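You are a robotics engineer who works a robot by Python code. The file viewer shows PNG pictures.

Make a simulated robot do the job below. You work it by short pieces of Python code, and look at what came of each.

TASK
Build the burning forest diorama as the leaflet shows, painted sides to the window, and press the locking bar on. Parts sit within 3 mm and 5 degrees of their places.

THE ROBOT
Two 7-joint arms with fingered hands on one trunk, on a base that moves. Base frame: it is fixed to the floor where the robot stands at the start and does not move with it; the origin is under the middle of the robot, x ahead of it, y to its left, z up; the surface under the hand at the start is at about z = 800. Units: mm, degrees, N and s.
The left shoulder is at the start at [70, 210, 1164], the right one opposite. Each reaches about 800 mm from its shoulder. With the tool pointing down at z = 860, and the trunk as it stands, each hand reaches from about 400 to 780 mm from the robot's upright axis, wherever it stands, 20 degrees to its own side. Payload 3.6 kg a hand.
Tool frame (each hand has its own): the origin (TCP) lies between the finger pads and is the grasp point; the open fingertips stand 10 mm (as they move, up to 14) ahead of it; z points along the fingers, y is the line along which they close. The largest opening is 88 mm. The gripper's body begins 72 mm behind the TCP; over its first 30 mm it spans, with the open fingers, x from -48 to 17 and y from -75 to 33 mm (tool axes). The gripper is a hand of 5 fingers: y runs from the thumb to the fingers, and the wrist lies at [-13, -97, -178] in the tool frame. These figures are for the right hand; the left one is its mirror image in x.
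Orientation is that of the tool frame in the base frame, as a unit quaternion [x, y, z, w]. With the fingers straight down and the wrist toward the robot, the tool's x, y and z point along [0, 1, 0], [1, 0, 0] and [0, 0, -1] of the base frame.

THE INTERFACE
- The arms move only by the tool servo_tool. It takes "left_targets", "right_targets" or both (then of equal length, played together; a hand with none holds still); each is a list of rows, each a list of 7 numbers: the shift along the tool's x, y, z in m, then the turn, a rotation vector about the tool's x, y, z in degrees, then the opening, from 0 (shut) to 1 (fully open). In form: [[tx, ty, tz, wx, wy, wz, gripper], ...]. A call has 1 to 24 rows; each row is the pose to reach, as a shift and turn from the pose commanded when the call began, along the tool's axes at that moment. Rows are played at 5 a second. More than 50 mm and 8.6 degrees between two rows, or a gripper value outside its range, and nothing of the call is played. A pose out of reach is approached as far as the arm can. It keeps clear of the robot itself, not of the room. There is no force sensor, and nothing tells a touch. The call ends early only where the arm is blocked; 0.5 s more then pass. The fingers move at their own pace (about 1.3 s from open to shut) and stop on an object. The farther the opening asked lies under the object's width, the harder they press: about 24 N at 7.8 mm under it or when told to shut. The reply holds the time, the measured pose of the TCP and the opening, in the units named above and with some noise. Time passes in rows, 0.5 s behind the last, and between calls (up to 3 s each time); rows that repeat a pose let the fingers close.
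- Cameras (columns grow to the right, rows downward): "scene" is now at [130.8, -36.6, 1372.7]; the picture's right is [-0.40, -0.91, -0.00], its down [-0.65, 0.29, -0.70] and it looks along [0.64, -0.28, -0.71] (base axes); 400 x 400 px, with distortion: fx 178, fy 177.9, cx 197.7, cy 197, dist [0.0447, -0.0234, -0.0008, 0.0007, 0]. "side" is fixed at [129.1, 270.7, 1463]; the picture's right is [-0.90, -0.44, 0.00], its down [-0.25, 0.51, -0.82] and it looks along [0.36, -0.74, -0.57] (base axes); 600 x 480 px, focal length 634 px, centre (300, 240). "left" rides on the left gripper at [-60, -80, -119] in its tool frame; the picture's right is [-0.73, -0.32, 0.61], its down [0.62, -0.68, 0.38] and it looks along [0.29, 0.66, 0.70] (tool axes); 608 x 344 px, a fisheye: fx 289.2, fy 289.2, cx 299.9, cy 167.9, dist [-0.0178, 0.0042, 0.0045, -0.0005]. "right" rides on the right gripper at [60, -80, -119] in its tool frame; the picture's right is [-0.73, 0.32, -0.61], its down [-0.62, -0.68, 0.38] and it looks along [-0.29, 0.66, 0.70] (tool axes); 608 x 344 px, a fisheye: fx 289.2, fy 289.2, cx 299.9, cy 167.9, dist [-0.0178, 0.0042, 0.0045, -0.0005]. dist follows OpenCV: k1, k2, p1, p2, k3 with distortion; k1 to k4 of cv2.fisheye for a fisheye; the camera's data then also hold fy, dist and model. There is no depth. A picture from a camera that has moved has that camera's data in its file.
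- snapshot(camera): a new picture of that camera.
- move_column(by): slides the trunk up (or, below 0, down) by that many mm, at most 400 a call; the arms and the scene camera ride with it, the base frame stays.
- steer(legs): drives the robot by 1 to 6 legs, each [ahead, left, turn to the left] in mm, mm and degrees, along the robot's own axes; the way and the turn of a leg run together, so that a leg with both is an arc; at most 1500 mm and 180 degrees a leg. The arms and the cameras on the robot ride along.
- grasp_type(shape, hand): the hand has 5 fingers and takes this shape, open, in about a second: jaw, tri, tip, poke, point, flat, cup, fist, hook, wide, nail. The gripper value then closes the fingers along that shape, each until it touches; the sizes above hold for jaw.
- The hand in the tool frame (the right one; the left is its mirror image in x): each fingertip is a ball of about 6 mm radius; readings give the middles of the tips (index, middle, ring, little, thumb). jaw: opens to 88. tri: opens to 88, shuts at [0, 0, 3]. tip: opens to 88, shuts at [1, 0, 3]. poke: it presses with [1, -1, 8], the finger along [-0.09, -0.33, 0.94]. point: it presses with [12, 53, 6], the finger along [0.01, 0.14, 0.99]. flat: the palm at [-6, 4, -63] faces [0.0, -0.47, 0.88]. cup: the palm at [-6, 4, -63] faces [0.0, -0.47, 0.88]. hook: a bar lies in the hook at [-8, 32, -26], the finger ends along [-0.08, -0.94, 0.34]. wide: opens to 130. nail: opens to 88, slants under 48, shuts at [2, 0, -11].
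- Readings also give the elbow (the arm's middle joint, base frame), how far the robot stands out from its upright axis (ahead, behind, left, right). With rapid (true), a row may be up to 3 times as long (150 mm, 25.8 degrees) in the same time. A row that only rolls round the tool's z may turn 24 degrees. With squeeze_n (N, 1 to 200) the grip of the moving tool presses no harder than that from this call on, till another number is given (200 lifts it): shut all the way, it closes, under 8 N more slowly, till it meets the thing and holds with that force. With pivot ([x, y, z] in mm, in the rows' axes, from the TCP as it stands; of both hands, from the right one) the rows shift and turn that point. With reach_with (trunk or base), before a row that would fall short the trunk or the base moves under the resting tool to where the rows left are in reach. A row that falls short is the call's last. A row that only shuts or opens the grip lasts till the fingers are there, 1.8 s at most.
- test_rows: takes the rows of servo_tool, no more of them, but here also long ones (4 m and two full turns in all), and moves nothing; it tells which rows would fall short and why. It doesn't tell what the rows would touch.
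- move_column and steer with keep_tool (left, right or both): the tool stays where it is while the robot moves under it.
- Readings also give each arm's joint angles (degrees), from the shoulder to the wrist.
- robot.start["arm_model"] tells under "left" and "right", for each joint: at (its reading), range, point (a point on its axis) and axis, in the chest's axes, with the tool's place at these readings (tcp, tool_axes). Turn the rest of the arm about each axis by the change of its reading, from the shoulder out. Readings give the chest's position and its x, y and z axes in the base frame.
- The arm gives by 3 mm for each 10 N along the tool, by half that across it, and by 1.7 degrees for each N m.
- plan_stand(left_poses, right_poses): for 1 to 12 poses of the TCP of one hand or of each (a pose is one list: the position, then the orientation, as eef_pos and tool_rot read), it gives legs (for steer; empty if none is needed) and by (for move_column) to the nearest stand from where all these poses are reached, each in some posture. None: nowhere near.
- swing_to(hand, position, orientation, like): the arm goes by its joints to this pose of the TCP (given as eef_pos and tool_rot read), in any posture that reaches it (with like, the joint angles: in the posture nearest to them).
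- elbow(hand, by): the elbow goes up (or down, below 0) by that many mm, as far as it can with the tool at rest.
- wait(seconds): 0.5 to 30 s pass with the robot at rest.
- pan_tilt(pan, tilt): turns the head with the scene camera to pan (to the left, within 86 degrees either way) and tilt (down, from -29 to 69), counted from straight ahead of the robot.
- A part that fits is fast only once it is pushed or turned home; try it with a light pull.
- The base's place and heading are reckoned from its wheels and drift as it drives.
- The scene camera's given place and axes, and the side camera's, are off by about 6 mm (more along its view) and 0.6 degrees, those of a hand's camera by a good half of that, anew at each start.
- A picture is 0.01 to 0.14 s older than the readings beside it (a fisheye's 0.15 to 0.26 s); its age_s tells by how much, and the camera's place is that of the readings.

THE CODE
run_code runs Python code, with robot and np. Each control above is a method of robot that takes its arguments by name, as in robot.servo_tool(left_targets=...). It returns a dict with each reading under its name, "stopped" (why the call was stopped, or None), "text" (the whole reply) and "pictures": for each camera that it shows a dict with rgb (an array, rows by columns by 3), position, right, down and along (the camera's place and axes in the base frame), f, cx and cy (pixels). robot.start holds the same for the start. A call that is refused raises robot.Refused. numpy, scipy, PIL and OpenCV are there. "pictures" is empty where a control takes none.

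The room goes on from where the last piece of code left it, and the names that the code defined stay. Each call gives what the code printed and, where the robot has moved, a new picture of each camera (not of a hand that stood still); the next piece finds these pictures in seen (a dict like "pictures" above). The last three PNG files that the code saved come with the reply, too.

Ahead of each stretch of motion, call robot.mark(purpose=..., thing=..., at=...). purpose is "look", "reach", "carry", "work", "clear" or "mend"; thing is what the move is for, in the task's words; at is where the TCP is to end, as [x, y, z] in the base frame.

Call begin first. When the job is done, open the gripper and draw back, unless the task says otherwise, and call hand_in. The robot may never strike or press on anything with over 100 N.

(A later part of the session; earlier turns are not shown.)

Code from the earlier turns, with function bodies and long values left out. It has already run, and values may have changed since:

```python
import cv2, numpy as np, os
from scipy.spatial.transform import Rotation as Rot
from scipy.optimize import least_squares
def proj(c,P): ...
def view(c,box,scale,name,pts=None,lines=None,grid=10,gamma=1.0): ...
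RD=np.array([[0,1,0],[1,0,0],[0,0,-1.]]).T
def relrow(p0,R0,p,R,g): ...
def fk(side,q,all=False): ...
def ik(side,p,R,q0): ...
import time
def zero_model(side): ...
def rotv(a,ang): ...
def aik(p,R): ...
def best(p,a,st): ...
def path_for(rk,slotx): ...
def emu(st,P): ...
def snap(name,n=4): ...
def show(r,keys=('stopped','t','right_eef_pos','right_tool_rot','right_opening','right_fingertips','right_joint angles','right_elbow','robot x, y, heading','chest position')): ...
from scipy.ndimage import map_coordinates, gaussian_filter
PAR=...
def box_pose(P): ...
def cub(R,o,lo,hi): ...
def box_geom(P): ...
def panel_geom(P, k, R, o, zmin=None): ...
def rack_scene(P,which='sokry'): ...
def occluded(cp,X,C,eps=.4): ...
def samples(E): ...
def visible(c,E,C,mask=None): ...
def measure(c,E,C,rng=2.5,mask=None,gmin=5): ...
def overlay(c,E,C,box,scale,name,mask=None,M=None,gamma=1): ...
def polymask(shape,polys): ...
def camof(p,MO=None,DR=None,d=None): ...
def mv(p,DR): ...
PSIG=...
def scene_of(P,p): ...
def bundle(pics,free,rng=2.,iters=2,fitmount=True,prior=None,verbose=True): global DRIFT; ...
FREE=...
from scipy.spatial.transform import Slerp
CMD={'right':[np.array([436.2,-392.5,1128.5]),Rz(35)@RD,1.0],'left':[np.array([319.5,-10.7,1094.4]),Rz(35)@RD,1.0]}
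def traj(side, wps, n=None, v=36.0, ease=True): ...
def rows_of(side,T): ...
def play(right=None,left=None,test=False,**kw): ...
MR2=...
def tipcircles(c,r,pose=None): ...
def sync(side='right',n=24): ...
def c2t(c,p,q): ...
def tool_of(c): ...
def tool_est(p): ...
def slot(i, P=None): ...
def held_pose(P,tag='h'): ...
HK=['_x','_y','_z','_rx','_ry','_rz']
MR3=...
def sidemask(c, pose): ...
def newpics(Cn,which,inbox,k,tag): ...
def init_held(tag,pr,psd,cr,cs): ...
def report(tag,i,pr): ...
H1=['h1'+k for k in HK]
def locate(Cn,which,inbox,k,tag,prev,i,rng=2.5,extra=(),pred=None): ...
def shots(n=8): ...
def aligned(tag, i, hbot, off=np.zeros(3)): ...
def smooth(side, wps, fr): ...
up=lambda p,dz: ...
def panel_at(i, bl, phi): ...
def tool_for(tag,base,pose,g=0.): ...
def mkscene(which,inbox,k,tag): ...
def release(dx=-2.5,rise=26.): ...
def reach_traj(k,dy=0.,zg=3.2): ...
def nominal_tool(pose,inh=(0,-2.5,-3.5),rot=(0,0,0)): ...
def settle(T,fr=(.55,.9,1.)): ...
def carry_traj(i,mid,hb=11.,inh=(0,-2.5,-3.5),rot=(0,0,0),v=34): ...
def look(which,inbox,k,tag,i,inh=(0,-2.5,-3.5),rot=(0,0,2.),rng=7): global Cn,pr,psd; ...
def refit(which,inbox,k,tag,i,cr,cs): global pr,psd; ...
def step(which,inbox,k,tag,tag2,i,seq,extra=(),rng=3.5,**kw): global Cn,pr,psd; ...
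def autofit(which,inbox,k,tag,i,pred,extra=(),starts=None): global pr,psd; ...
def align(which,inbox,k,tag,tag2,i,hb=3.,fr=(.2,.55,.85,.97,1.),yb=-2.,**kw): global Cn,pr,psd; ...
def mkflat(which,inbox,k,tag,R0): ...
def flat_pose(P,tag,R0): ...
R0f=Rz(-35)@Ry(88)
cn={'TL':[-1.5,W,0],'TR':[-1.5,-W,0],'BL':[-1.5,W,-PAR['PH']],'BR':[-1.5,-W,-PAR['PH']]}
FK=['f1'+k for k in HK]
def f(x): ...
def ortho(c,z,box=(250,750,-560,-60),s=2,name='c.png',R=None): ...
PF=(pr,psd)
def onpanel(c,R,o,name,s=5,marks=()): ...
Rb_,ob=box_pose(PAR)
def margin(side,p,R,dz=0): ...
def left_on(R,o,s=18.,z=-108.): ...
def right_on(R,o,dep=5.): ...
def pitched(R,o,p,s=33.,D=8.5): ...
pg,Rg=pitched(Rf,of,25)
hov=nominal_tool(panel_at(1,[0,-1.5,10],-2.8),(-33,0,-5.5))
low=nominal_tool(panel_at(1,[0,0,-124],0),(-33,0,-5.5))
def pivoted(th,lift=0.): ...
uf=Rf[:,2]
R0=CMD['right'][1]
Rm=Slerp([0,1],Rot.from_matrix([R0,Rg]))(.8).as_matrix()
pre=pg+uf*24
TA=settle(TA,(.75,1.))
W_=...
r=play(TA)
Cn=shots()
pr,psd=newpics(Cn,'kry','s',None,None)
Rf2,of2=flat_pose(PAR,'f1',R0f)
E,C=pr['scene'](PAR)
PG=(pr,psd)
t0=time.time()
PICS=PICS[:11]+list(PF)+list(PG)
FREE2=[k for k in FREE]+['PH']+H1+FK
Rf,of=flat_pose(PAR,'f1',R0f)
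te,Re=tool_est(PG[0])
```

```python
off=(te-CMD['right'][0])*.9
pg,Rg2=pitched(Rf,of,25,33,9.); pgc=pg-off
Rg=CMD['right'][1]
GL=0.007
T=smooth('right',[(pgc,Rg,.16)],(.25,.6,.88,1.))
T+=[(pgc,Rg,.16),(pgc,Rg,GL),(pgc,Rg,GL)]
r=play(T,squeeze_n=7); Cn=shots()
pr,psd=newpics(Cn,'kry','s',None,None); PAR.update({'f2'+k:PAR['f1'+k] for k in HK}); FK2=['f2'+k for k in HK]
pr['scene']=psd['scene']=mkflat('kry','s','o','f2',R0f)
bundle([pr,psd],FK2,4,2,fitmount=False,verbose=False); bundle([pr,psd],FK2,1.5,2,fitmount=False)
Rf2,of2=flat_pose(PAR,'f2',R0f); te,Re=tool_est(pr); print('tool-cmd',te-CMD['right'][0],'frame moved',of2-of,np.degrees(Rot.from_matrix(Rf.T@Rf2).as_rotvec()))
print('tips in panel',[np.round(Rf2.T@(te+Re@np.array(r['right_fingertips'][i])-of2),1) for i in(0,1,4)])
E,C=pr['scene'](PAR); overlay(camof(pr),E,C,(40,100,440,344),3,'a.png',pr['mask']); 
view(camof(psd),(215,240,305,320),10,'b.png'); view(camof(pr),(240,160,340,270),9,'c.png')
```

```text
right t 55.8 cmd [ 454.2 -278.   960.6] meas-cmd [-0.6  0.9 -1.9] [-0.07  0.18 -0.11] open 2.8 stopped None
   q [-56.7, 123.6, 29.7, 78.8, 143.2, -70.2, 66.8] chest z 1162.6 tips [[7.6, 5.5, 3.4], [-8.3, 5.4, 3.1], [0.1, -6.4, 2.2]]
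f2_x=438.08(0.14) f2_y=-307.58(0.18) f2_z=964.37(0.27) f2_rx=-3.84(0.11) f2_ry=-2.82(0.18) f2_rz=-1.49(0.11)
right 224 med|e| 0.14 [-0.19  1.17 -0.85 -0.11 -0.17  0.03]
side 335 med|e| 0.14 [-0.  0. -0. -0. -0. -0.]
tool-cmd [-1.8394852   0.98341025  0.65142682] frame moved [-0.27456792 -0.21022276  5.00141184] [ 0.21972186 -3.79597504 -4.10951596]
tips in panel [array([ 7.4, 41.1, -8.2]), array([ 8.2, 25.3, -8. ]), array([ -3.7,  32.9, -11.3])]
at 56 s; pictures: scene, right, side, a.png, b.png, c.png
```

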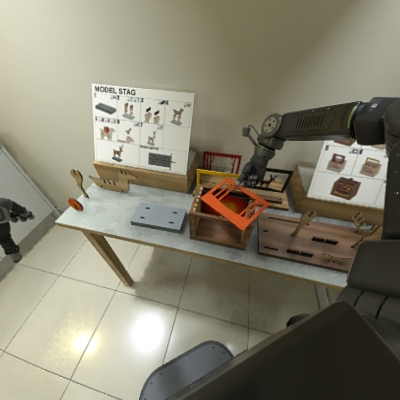

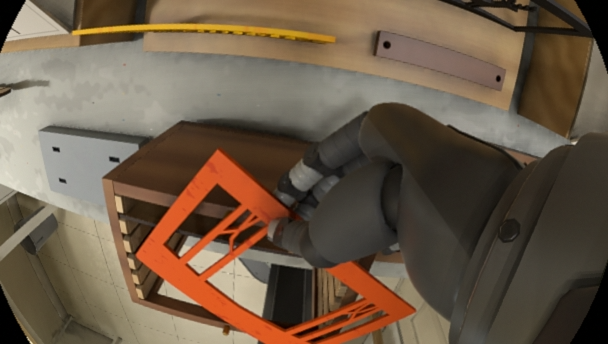

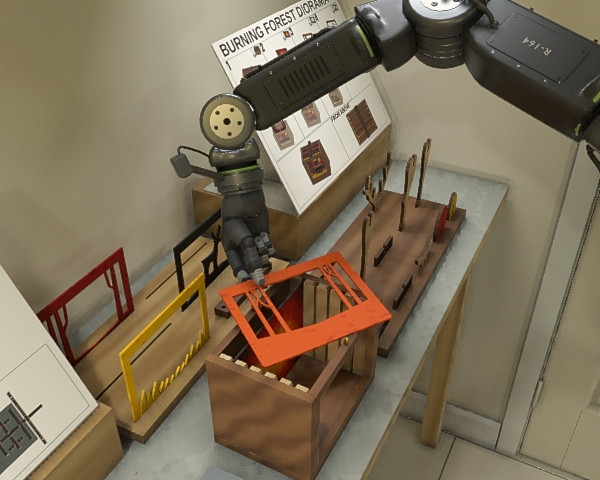

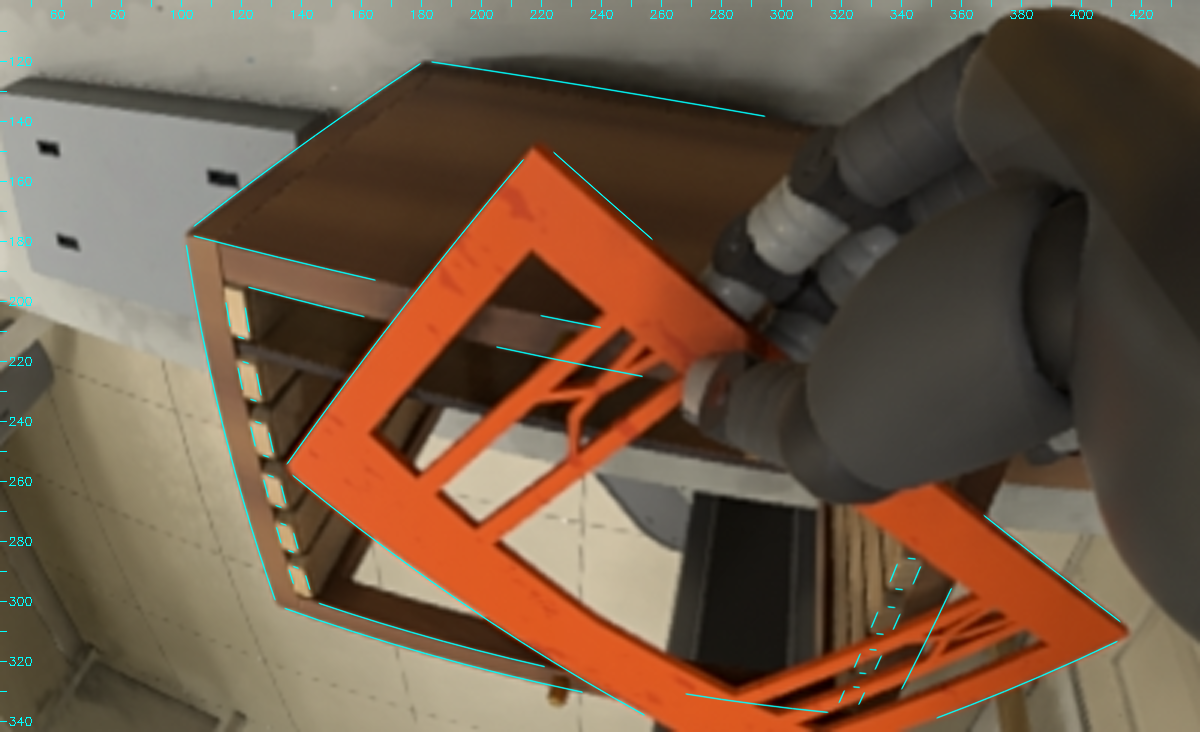

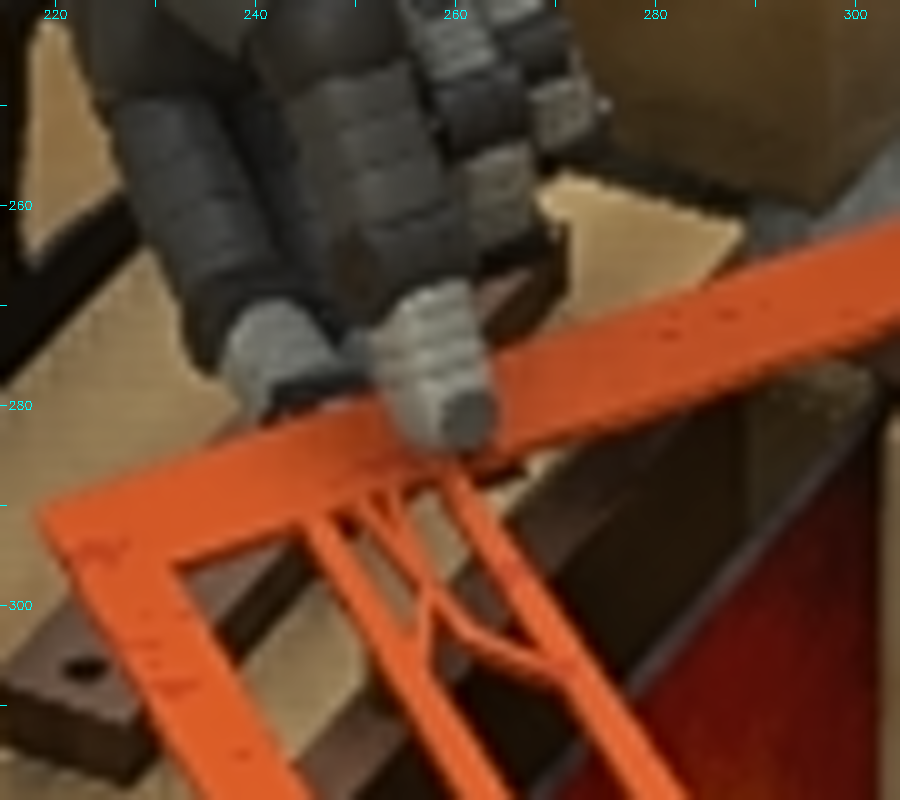

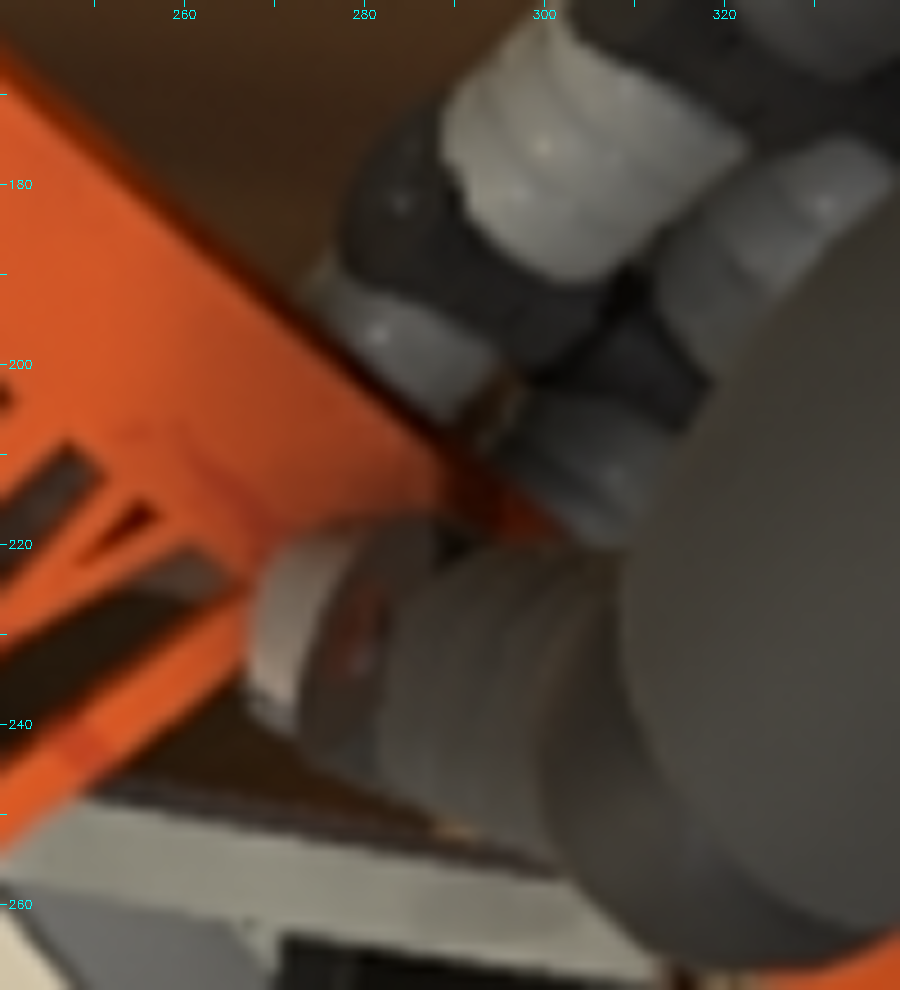

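```python
def piv_tool(th,lift=0.):
    R,o=pivoted(th,lift); p=max(0,25-th); pp,Rt=pitched(R,o,p,33,9.)
    dR=Rt@Rg2.T
    return pp-off,dR@Rg,GL
T=[piv_tool(th) for th in(2,6,11,16,21,25,28,29)]
print(play(T,test=True)); r=play(T); Cn=shots()
Rp,op=pivoted(29); R0f3=Rp; FK3=['f3'+k for k in HK]; PAR.update(zip(FK3,[*(op+Rp[:,0]*-2),0,0,0]))
pr,psd=newpics(Cn,'kry','s',None,None); pr['scene']=psd['scene']=mkflat('kry','s','o','f3',R0f3)
bundle([pr,psd],FK3,7,2,fitmount=False,verbose=False); bundle([pr,psd],FK3,4,2,fitmount=False,verbose=False); bundle([pr,psd],FK3,1.5,2,fitmount=False)
Rf3,of3=flat_pose(PAR,'f3',R0f3); te,Re=tool_est(pr); print('in tool',np.round(Re.T@(of3-te),1),np.round(np.degrees(Rot.from_matrix(RD@Re.T@Rf3).as_rotvec()),2))
print('tips in panel',[np.round(Rf3.T@(te+Re@np.array(r['right_fingertips'][i])-of3),1) for i in(0,1,4)])
for n,q in cn.items(): q=np.array(q,float); q[0]=0; print(n,np.round(Rb_.T@(of3+Rf3@q-box_pose(PAR)[1]),1))
E,C=pr['scene'](PAR); overlay(camof(pr),E,C,(40,100,440,344),3,'a.png',pr['mask']); overlay(camof(psd),E,C,(190,170,410,420),4,'b.png',psd['mask']); view(camof(pr),(240,160,340,270),9,'c.png')
```

```text
every row is in reach
right 
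right t 58.0 cmd [ 438.2 -269.6 1017.9] meas-cmd [0.6 0.6 1. ] [ 0.    0.19 -0.07] open 0.1 stopped None
   q [-44.1, 123.2, 27.4, 86.7, 138.6, -72.9, 75.9] chest z 1162.6 tips [[7.1, 3.8, 2.8], [-7.8, 3.9, 2.6], [0.9, -6.7, 2.7]]
f3_x=419.95(0.16) f3_y=-298.60(0.20) f3_z=1021.97(0.23) f3_rx=-0.12(0.12) f3_ry=-1.37(0.12) f3_rz=-0.65(0.09)
right 237 med|e| 0.15 [ 0.23  1.9  -1.29 -0.17 -0.13  0.03]
side 340 med|e| 0.14 [-0.  0. -0. -0. -0. -0.]
in tool [-33.5  -1.9  -6. ] [ 0.8  -1.92  0.58]
tips in panel [array([ 5.8, 40.5, -9.5]), array([ 5.7, 25.6, -9.1]), array([-4.8, 34.4, -9. ])]
TL [90.6 12.7 79.3]
TR [  -3.5 -126.7   69.5]
BL [ 2.5 77.1  8.8]
BR [-91.7 -62.3  -1. ]
at 58 s; pictures: scene, right, side, a.png, b.png, c.png
```

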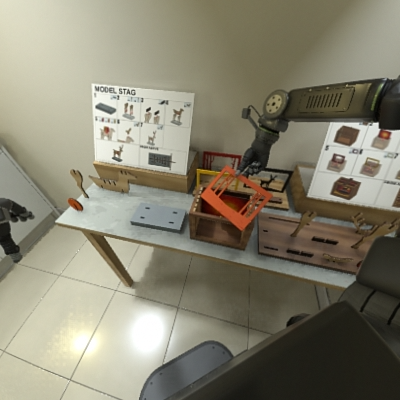

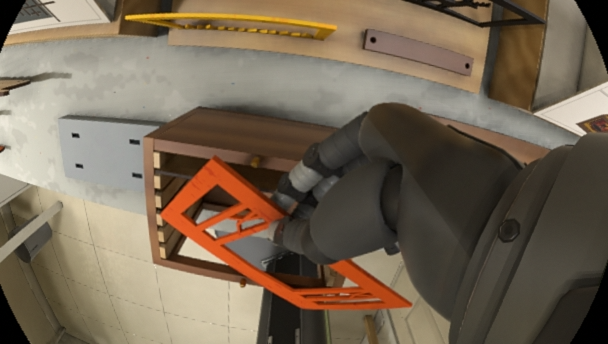

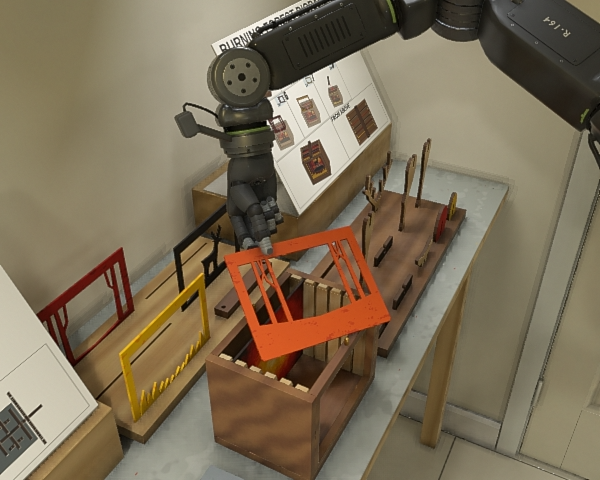

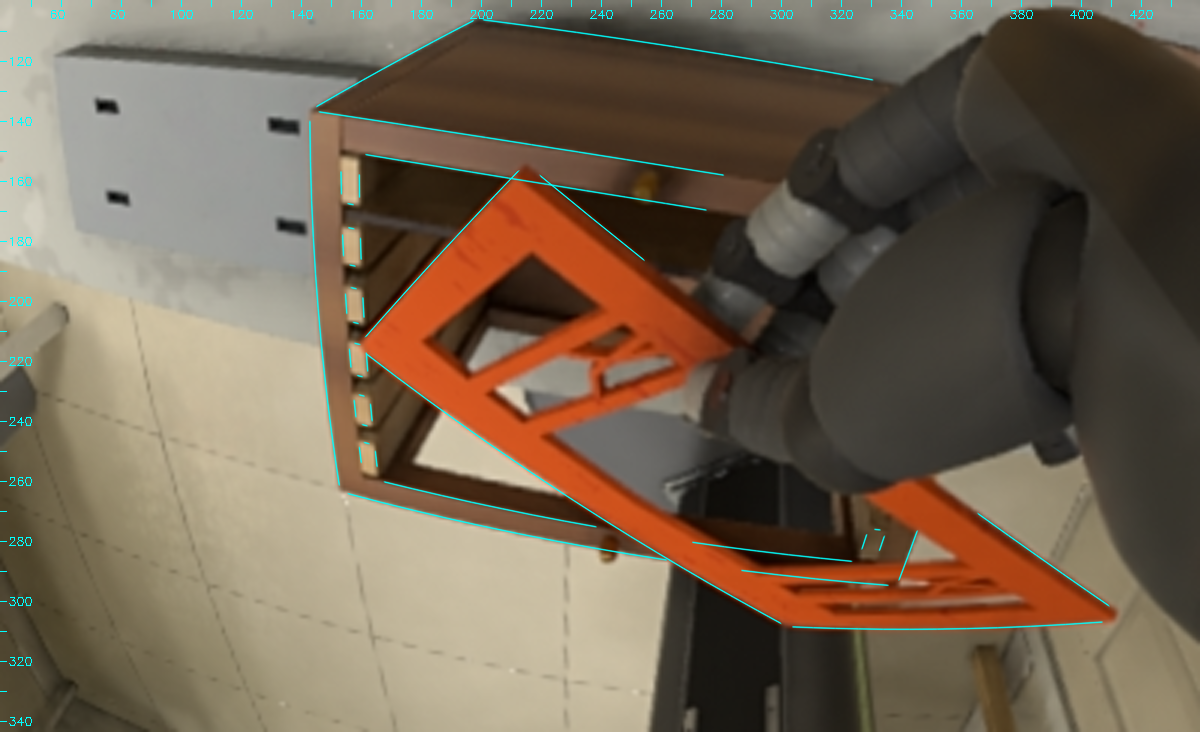

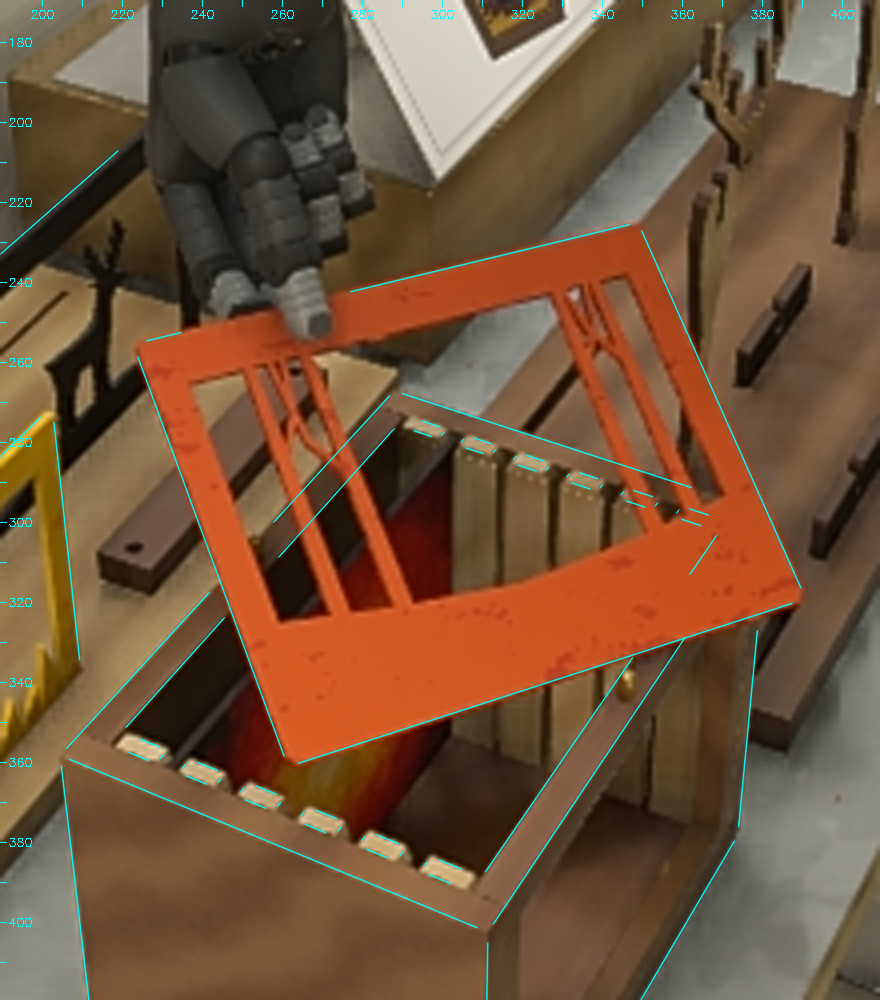

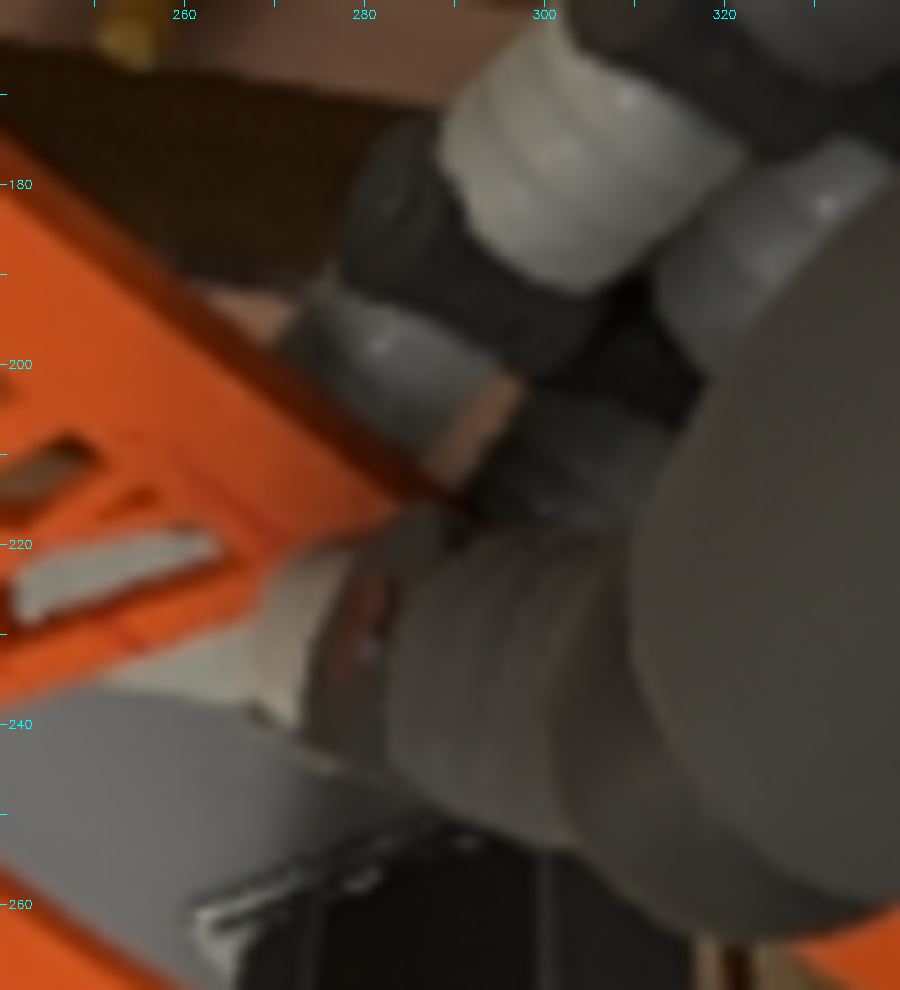

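```python
INH=(-33.5,-1.9,-6.)
hov=nominal_tool(panel_at(1,[0,-1.8,13],-2.8),INH,(0.8,-1,.5))
mid=piv_tool(62,26); Rm=Slerp([0,1],Rot.from_matrix([mid[1],hov[1]]))(.62).as_matrix()
w=[piv_tool(42,5),piv_tool(54,17),(np.array([405,-228,1092.]),Rm,GL),(hov[0],hov[1],GL)]
T=settle(traj('right',w,v=27),(.7,1.))
Rb_,ob=box_pose(PAR)
for p,R,g in T:
    Rp=R@RD.T; o=p+R@np.array(INH); print(np.round(p),[np.round(Rb_.T@(o+Rp@np.array([0,s*84.3,-128.6])-ob)).tolist() for s in(1,-1)])
print(play(T,test=True))
```

```text
[ 437. -269. 1019.] [[2.0, 76.0, 10.0], [-91.0, -65.0, 3.0]]
[ 436. -268. 1022.] [[2.0, 76.0, 10.0], [-91.0, -65.0, 3.0]]
[ 433. -266. 1028.] [[2.0, 76.0, 11.0], [-91.0, -64.0, 4.0]]
[ 429. -264. 1035.] [[2.0, 76.0, 12.0], [-92.0, -64.0, 5.0]]
[ 424. -260. 1045.] [[2.0, 76.0, 15.0], [-92.0, -64.0, 8.0]]
[ 416. -256. 1057.] [[0.0, 76.0, 20.0], [-93.0, -64.0, 13.0]]
[ 409. -252. 1069.] [[-0.0, 76.0, 26.0], [-94.0, -64.0, 18.0]]
[ 407. -248. 1075.] [[2.0, 76.0, 27.0], [-89.0, -66.0, 19.0]]
[ 406. -245. 1079.] [[3.0, 74.0, 28.0], [-80.0, -72.0, 19.0]]
[ 406. -242. 1083.] [[4.0, 73.0, 28.0], [-70.0, -78.0, 20.0]]
[ 406. -239. 1087.] [[6.0, 71.0, 28.0], [-60.0, -84.0, 21.0]]
[ 406. -237. 1089.] [[8.0, 70.0, 28.0], [-49.0, -89.0, 21.0]]
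[ 406. -233. 1091.] [[11.0, 68.0, 27.0], [-38.0, -93.0, 22.0]]
[ 405. -230. 1092.] [[14.0, 68.0, 25.0], [-27.0, -96.0, 23.0]]
[ 405. -225. 1092.] [[15.0, 69.0, 23.0], [-16.0, -97.0, 23.0]]
[ 404. -218. 1090.] [[16.0, 72.0, 20.0], [-5.0, -95.0, 23.0]]
[ 403. -212. 1088.] [[16.0, 75.0, 17.0], [4.0, -93.0, 23.0]]
[ 402. -207. 1087.] [[17.0, 78.0, 14.0], [10.0, -90.0, 23.0]]
[ 402. -204. 1086.] [[17.0, 80.0, 13.0], [14.0, -88.0, 23.0]]
[ 402. -203. 1085.] [[17.0, 80.0, 12.0], [15.0, -88.0, 23.0]]
[ 402. -203. 1085.] [[17.0, 81.0, 12.0], [16.0, -88.0, 23.0]]
every row is in reach
right
at 58 s; pictures: scene, side
```

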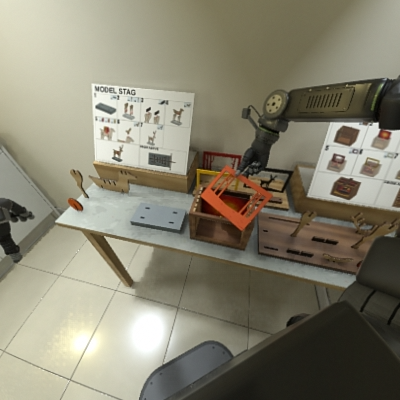

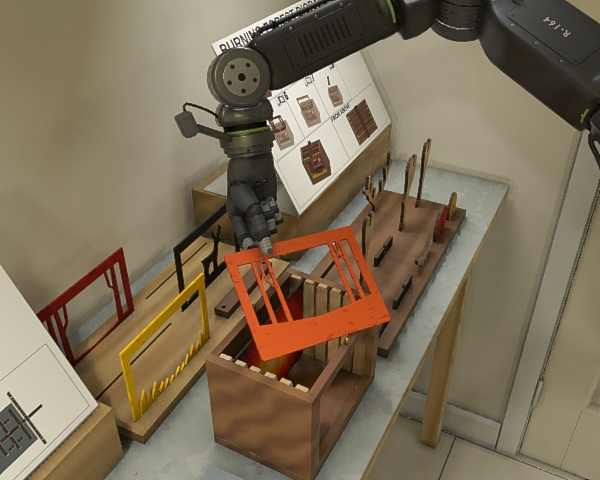

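```python
r=play(T); Cn=shots()
ST=[(0,0),(-3,0),(3,0),(-7,0),(7,0),(0,2.5),(0,-2.5)]
autofit('kry','s','o','p1',1,panel_at(1,[0,-1.8,13],-2.8),starts=ST)
view(Cn['right'],(240,160,340,270),9,'c.png')
```

```text
right t 62.9 cmd [ 401.6 -203.  1085. ] meas-cmd [-0.5  0.   0.5] [ 0.18  0.22 -0.32] open 0.8 stopped None
   q [-30.7, 142.0, 36.1, 118.3, 88.9, -72.4, 101.2] chest z 1164.4 tips [[7.2, 4.8, 3.5], [-7.7, 5.0, 3.1], [-0.1, -6.9, 1.7]]
p1_x=402.71(0.39) p1_y=-238.92(0.32) p1_z=1086.33(0.56) p1_rx=0.05(0.20) p1_ry=3.16(0.22) p1_rz=-9.25(0.20)
right 251 med|e| 0.16 [ 0.63  0.56 -0.84 -0.09  0.07  0.03]
side 323 med|e| 0.13 [ 0.  0. -0. -0.  0. -0.]
BL [ 7.63  2.14 10.48]; BR [-12.25   3.31  10.34]; TL [ 14.66   1.19 138.85]; TR [ -5.22   2.37 138.7 ]; 
rot in box [ 0.23  3.16 -6.76]
in tool [-35.4   4.1   1.1] [ 3.93  2.19 -5.79] tool-cmd [-0.9 -0.3  0.3]
at 63 s; pictures: scene, right, side, a.png, b.png, c.png
```

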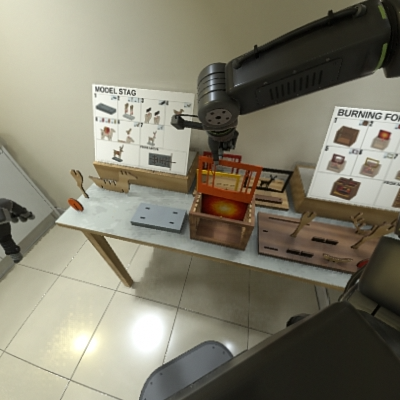

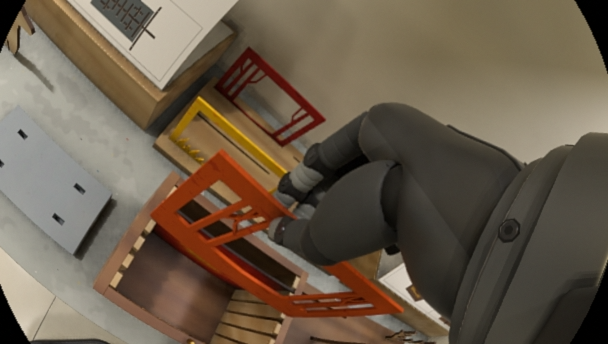

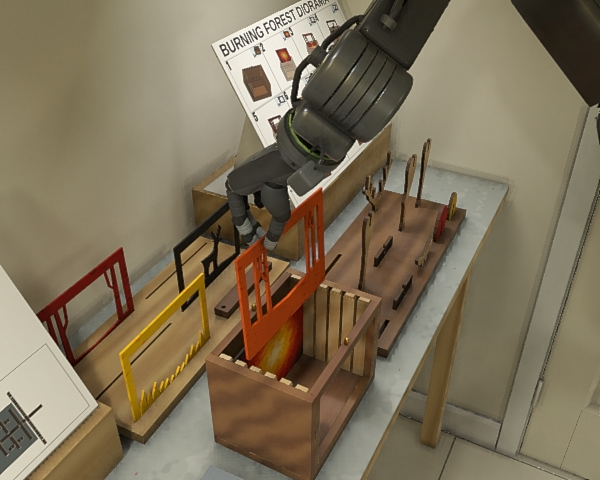

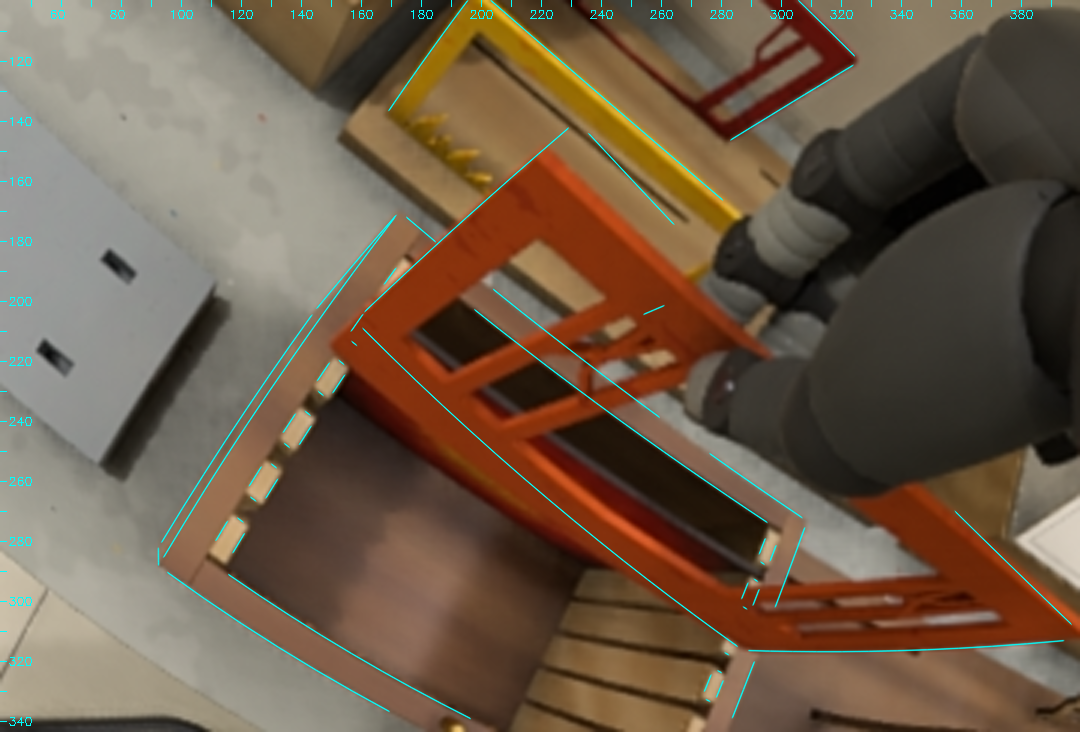

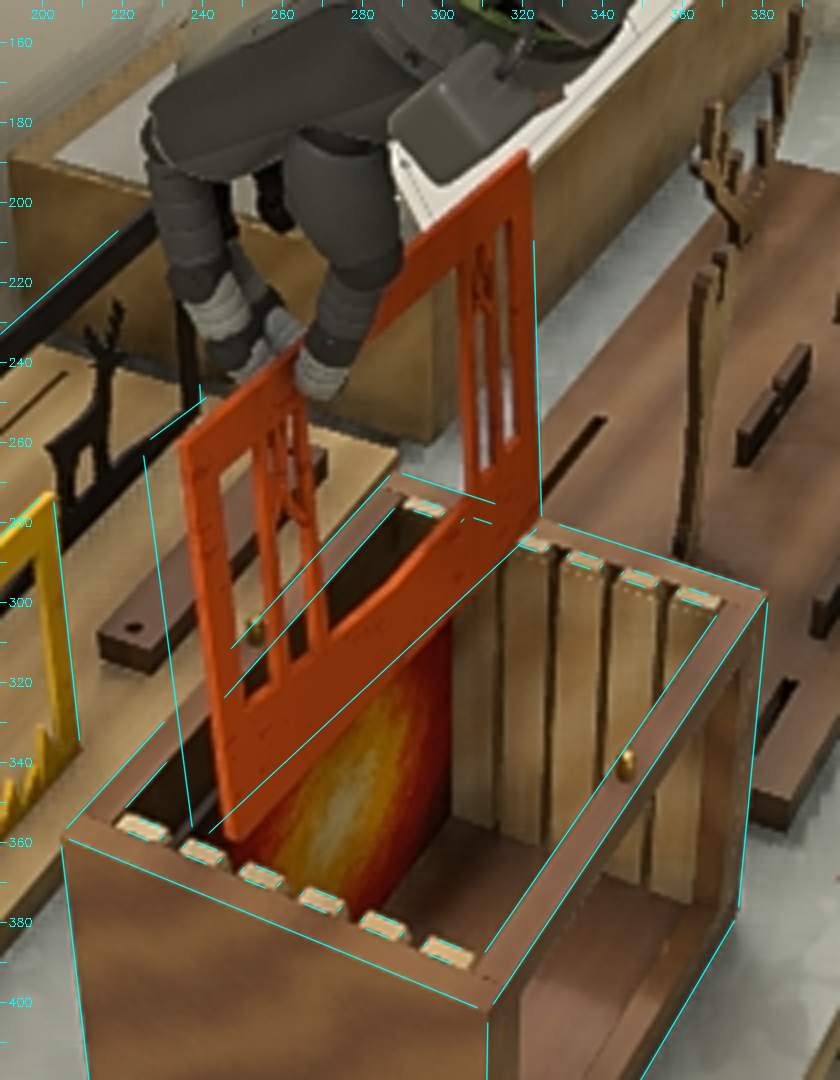

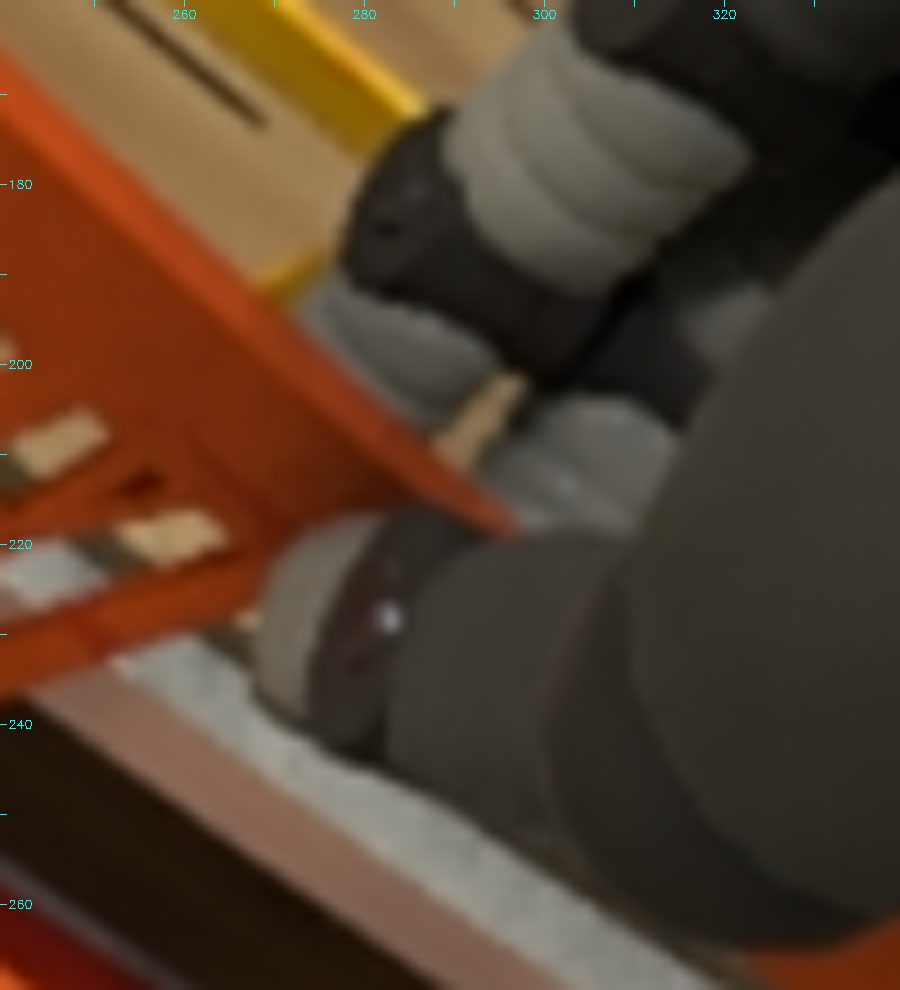

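```python
def autofit(which,inbox,k,tag,i,pred,extra=(),starts=None,wide=1.):
    global pr,psd
    pr,psd=newpics(Cn,which,inbox,k,tag); F=[tag+q for q in HK]
    def setp(R,o): e=Rot.from_matrix(R).as_euler('ZYX',degrees=True); PAR.update(zip(F,[*o,e[2],e[1],e[0]]))
    sc0=mkscene(which,inbox,k,tag); setp(*pred)
    pr['scene']=lambda P:([e for e in sc0(P)[0] if not(e[0][0]=='p' and e[0][2]==k)],sc0(P)[1]); bundle([pr],[],3,2,fitmount=False,verbose=False); pr['scene']=sc0
    cams=[camof(pr),camof(psd)]; masks=[pr['mask'],psd['mask']]; Cst=mkscene(which,inbox,None,tag)(PAR)[1]
    E,C=panel_geom(PAR,k,*pred); gp=CMD['right'][0]+CMD['right'][1]@[0,-2,3.]
    vis=[]; G=[]
    for c,m in zip(cams,masks):
        X,D,idx,uv,ok=visible(c,E,C+Cst,m); tg=proj(c,X+D)-uv; tg/=np.linalg.norm(tg,axis=1)[:,None]; vis.append((X[ok],np.stack([-tg[ok,1],tg[ok,0]],1)))
        im=gaussian_filter(c['rgb'].astype(np.float32),(1.3,1.3,0)); G.append((np.gradient(im,axis=1),np.gradient(im,axis=0)))
    g=np.array(np.meshgrid(np.arange(-5,5.1,1)*wide,np.arange(-4,4.1,1)*wide,np.arange(-12,12.1,1)*wide,indexing='ij')).reshape(3,-1).T
    RR_=Rot.from_rotvec(np.radians(g)@pred[0].T).as_matrix(); sc=np.zeros(len(g))
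    for c,(X,n),(gx,gy) in zip(cams,vis,G):
        Y=np.einsum('nij,mj->nmi',RR_,X-gp)+gp; uv=np.round(proj(c,Y.reshape(-1,3))).astype(int); h,w=gx.shape[:2]
        u=np.clip(uv[:,0],0,w-1); v=np.clip(uv[:,1],0,h-1); nn=np.tile(n,(len(g),1))
        s=np.linalg.norm(gx[v,u]*nn[:,:1]+gy[v,u]*nn[:,1:],axis=1); sc+=np.minimum(s,14).reshape(len(g),-1).sum(1)
    cand=[]
    for j in np.argsort(-sc):
        if all(np.abs(g[j]-g[q]).max()>1.5 for q in cand): cand.append(j)
        if len(cand)==5: break
    def geo(x):
        P=dict(PAR); P.update(zip(F,x)); e,c=panel_geom(P,k,*held_pose(P,tag)); return e,c+Cst
    best_=None
    for j in cand:
        setp(RR_[j]@pred[0],RR_[j]@(pred[1]-gp)+gp); x=np.array([PAR[f] for f in F]); x00=x.copy()
        for rg in(4,3,2):
            E,C=geo(x); Ms=[measure(c,E,C,rg,m,gmin=8) for c,m in zip(cams,masks)]
            def f(y):
                X=samples(geo(y)[0])[0]
                return np.concatenate([((proj(c,X[M['sel']])-M['m'])*M['n']).sum(1)*M['w'] for c,M in zip(cams,Ms)]+[(y-x00)*.15])
            x=least_squares(f,x,loss='cauchy',f_scale=rg/3,max_nfev=10).x
        E,C=geo(x); s=0; nt=0
        for c,m in zip(cams,masks):
            M=measure(c,E,C,1.5,m,gmin=8); e=((proj(c,samples(E)[0][M['sel']])-M['m'])*M['n']).sum(1); s+=(M['w']*np.exp(-(e/.6)**2)).sum(); nt+=visible(c,E,C,m)[4].sum()
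        if best_ is None or s>best_[0]: best_=(s,x,nt)
    print('fit score %.0f of %d'%(best_[0],best_[2]))
    PAR.update(zip(F,best_[1])); bundle([pr,psd],F+list(extra),1.5,2,fitmount=False); report(tag,i,pr)
    E,C=pr['scene'](PAR); overlay(camof(pr),E,C,(40,100,440,344),3,'a.png',pr['mask']); overlay(camof(psd),E,C,(190,150,400,420),4,'b.png',psd['mask'])
autofit('kry','s','o','p1',1,panel_at(1,[0,-1.8,13],-2.8))
```

```text
fit score 65 of 88
p1_x=396.87(0.26) p1_y=-236.96(0.28) p1_z=1091.47(0.41) p1_rx=0.42(0.15) p1_ry=3.60(0.13) p1_rz=-5.06(0.10)
right 259 med|e| 0.16 [ 0.57  0.52 -0.83 -0.1   0.08  0.03]
side 335 med|e| 0.12 [ 0.  0. -0. -0.  0. -0.]
BL [-5.38  4.71 16.23]; BR [-13.05   4.89  15.  ]; TL [  2.64   3.4  144.54]; TR [ -5.03   3.58 143.3 ]; 
rot in box [ 0.5   3.59 -2.59]
in tool [-34.2  -2.   -4. ] [ 4.16  2.5  -1.59] tool-cmd [-0.9 -0.3  0.3]
at 63 s; pictures: a.png, b.png
```

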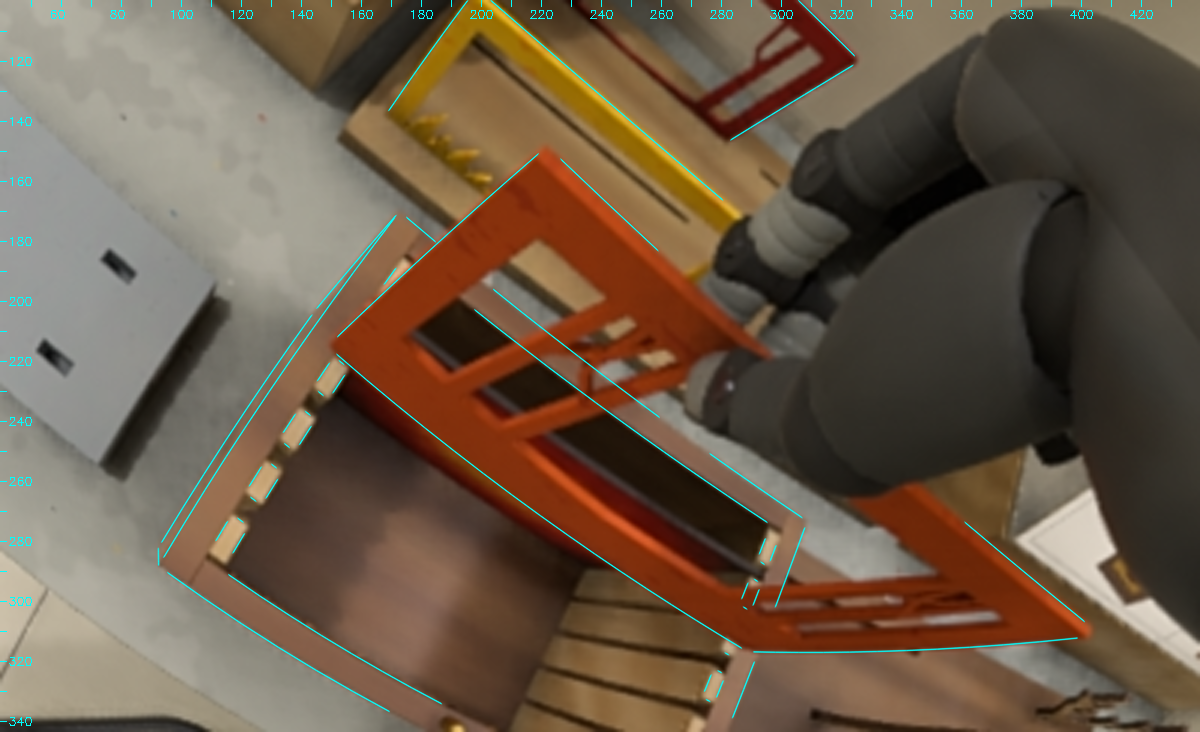

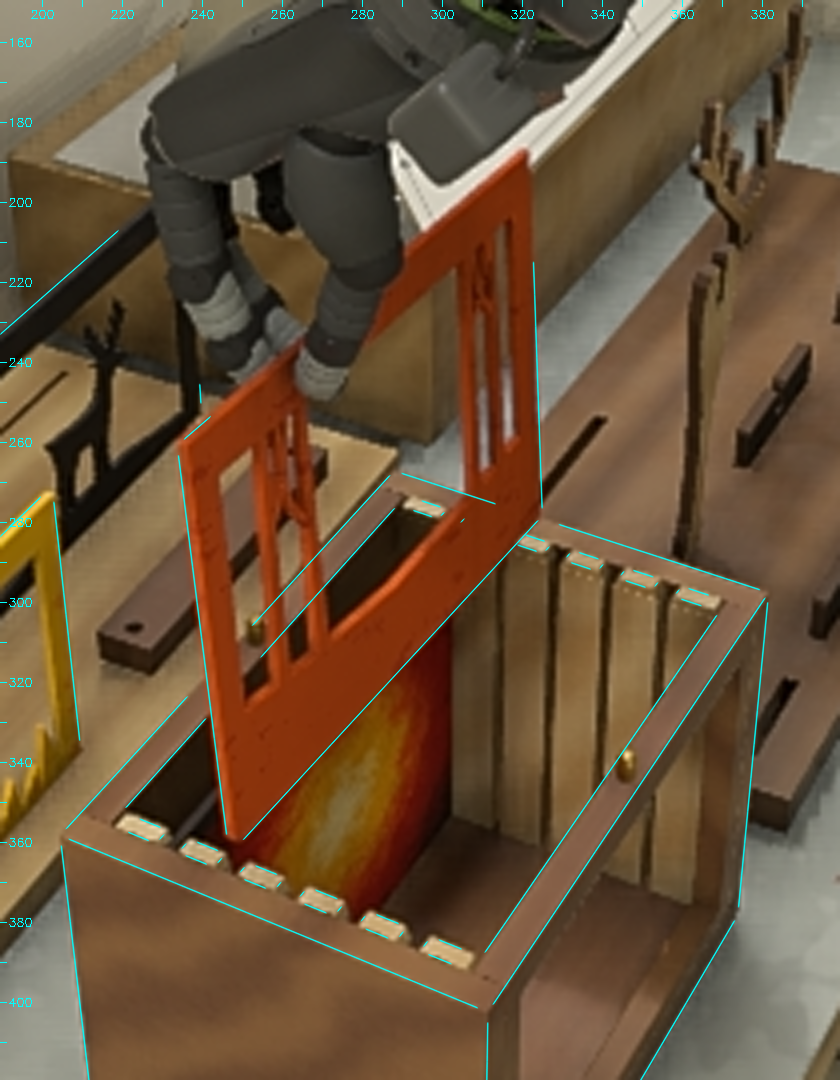

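```python
def tool_for(tag,base,pose,g=None):
    R,o=held_pose(PAR,tag); dR=pose[0]@R.T
    return (pose[1]+dR@(base[0]-o),dR@base[1],CMD['right'][2] if g is None else g)
def align(which,inbox,k,tag,tag2,i,hb=3.,fr=(.2,.55,.85,.97,1.),yb=-2.,**kw):
    global pr,psd,Cn
    base=(CMD['right'][0].copy(),CMD['right'][1].copy())
    pred=panel_at(i,[0,yb,hb],-2.8)
    T=smooth('right',[tool_for(tag,base,pred)],fr)
    T=[(p,R,CMD['right'][2]) for p,R,g in T]
    tt=play(T,test=True)
    if 'every row' not in tt: print(tt); return
    play(T,**kw); Cn=shots()
    autofit(which,inbox,k,tag2,i,pred)
print(CMD['right'][2])
align('kry','s','o','p1','p2',1,hb=3.,yb=-2.5,fr=(.3,.72,.95,1.))
```

```text
0.007
right t 64.2 cmd [ 401.7 -202.9 1074.8] meas-cmd [ 0.3 -0.2 -0.5] [-0.1  -0.01  0.22] open 0.7 stopped None
   q [-31.6, 144.4, 35.0, 120.4, 84.2, -72.3, 102.5] chest z 1164.4 tips [[7.2, 4.8, 3.5], [-7.7, 5.0, 3.1], [-0.9, -7.1, 1.8]]
fit score 65 of 84
p2_x=399.38(0.28) p2_y=-237.35(0.29) p2_z=1083.31(0.42) p2_rx=-2.14(0.15) p2_ry=0.25(0.12) p2_rz=-1.73(0.10)
right 258 med|e| 0.19 [-0.34  0.62  0.21 -0.16  0.06  0.02]
side 330 med|e| 0.12 [ 0.  0. -0. -0.  0. -0.]
BL [-0.3  -1.66  4.13]; BR [ 1.95 -1.53 10.44]; TL [  0.2    3.15 132.6 ]; TR [  2.45   3.28 138.91]; 
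rot in box [-2.14  0.24  0.76]
in tool [-34.4  -2.   -3.6] [ 5.03  2.83 -1.27] tool-cmd [ 0.2 -0.7  0.7]
at 64 s; pictures: scene, right, side, a.png, b.png
```

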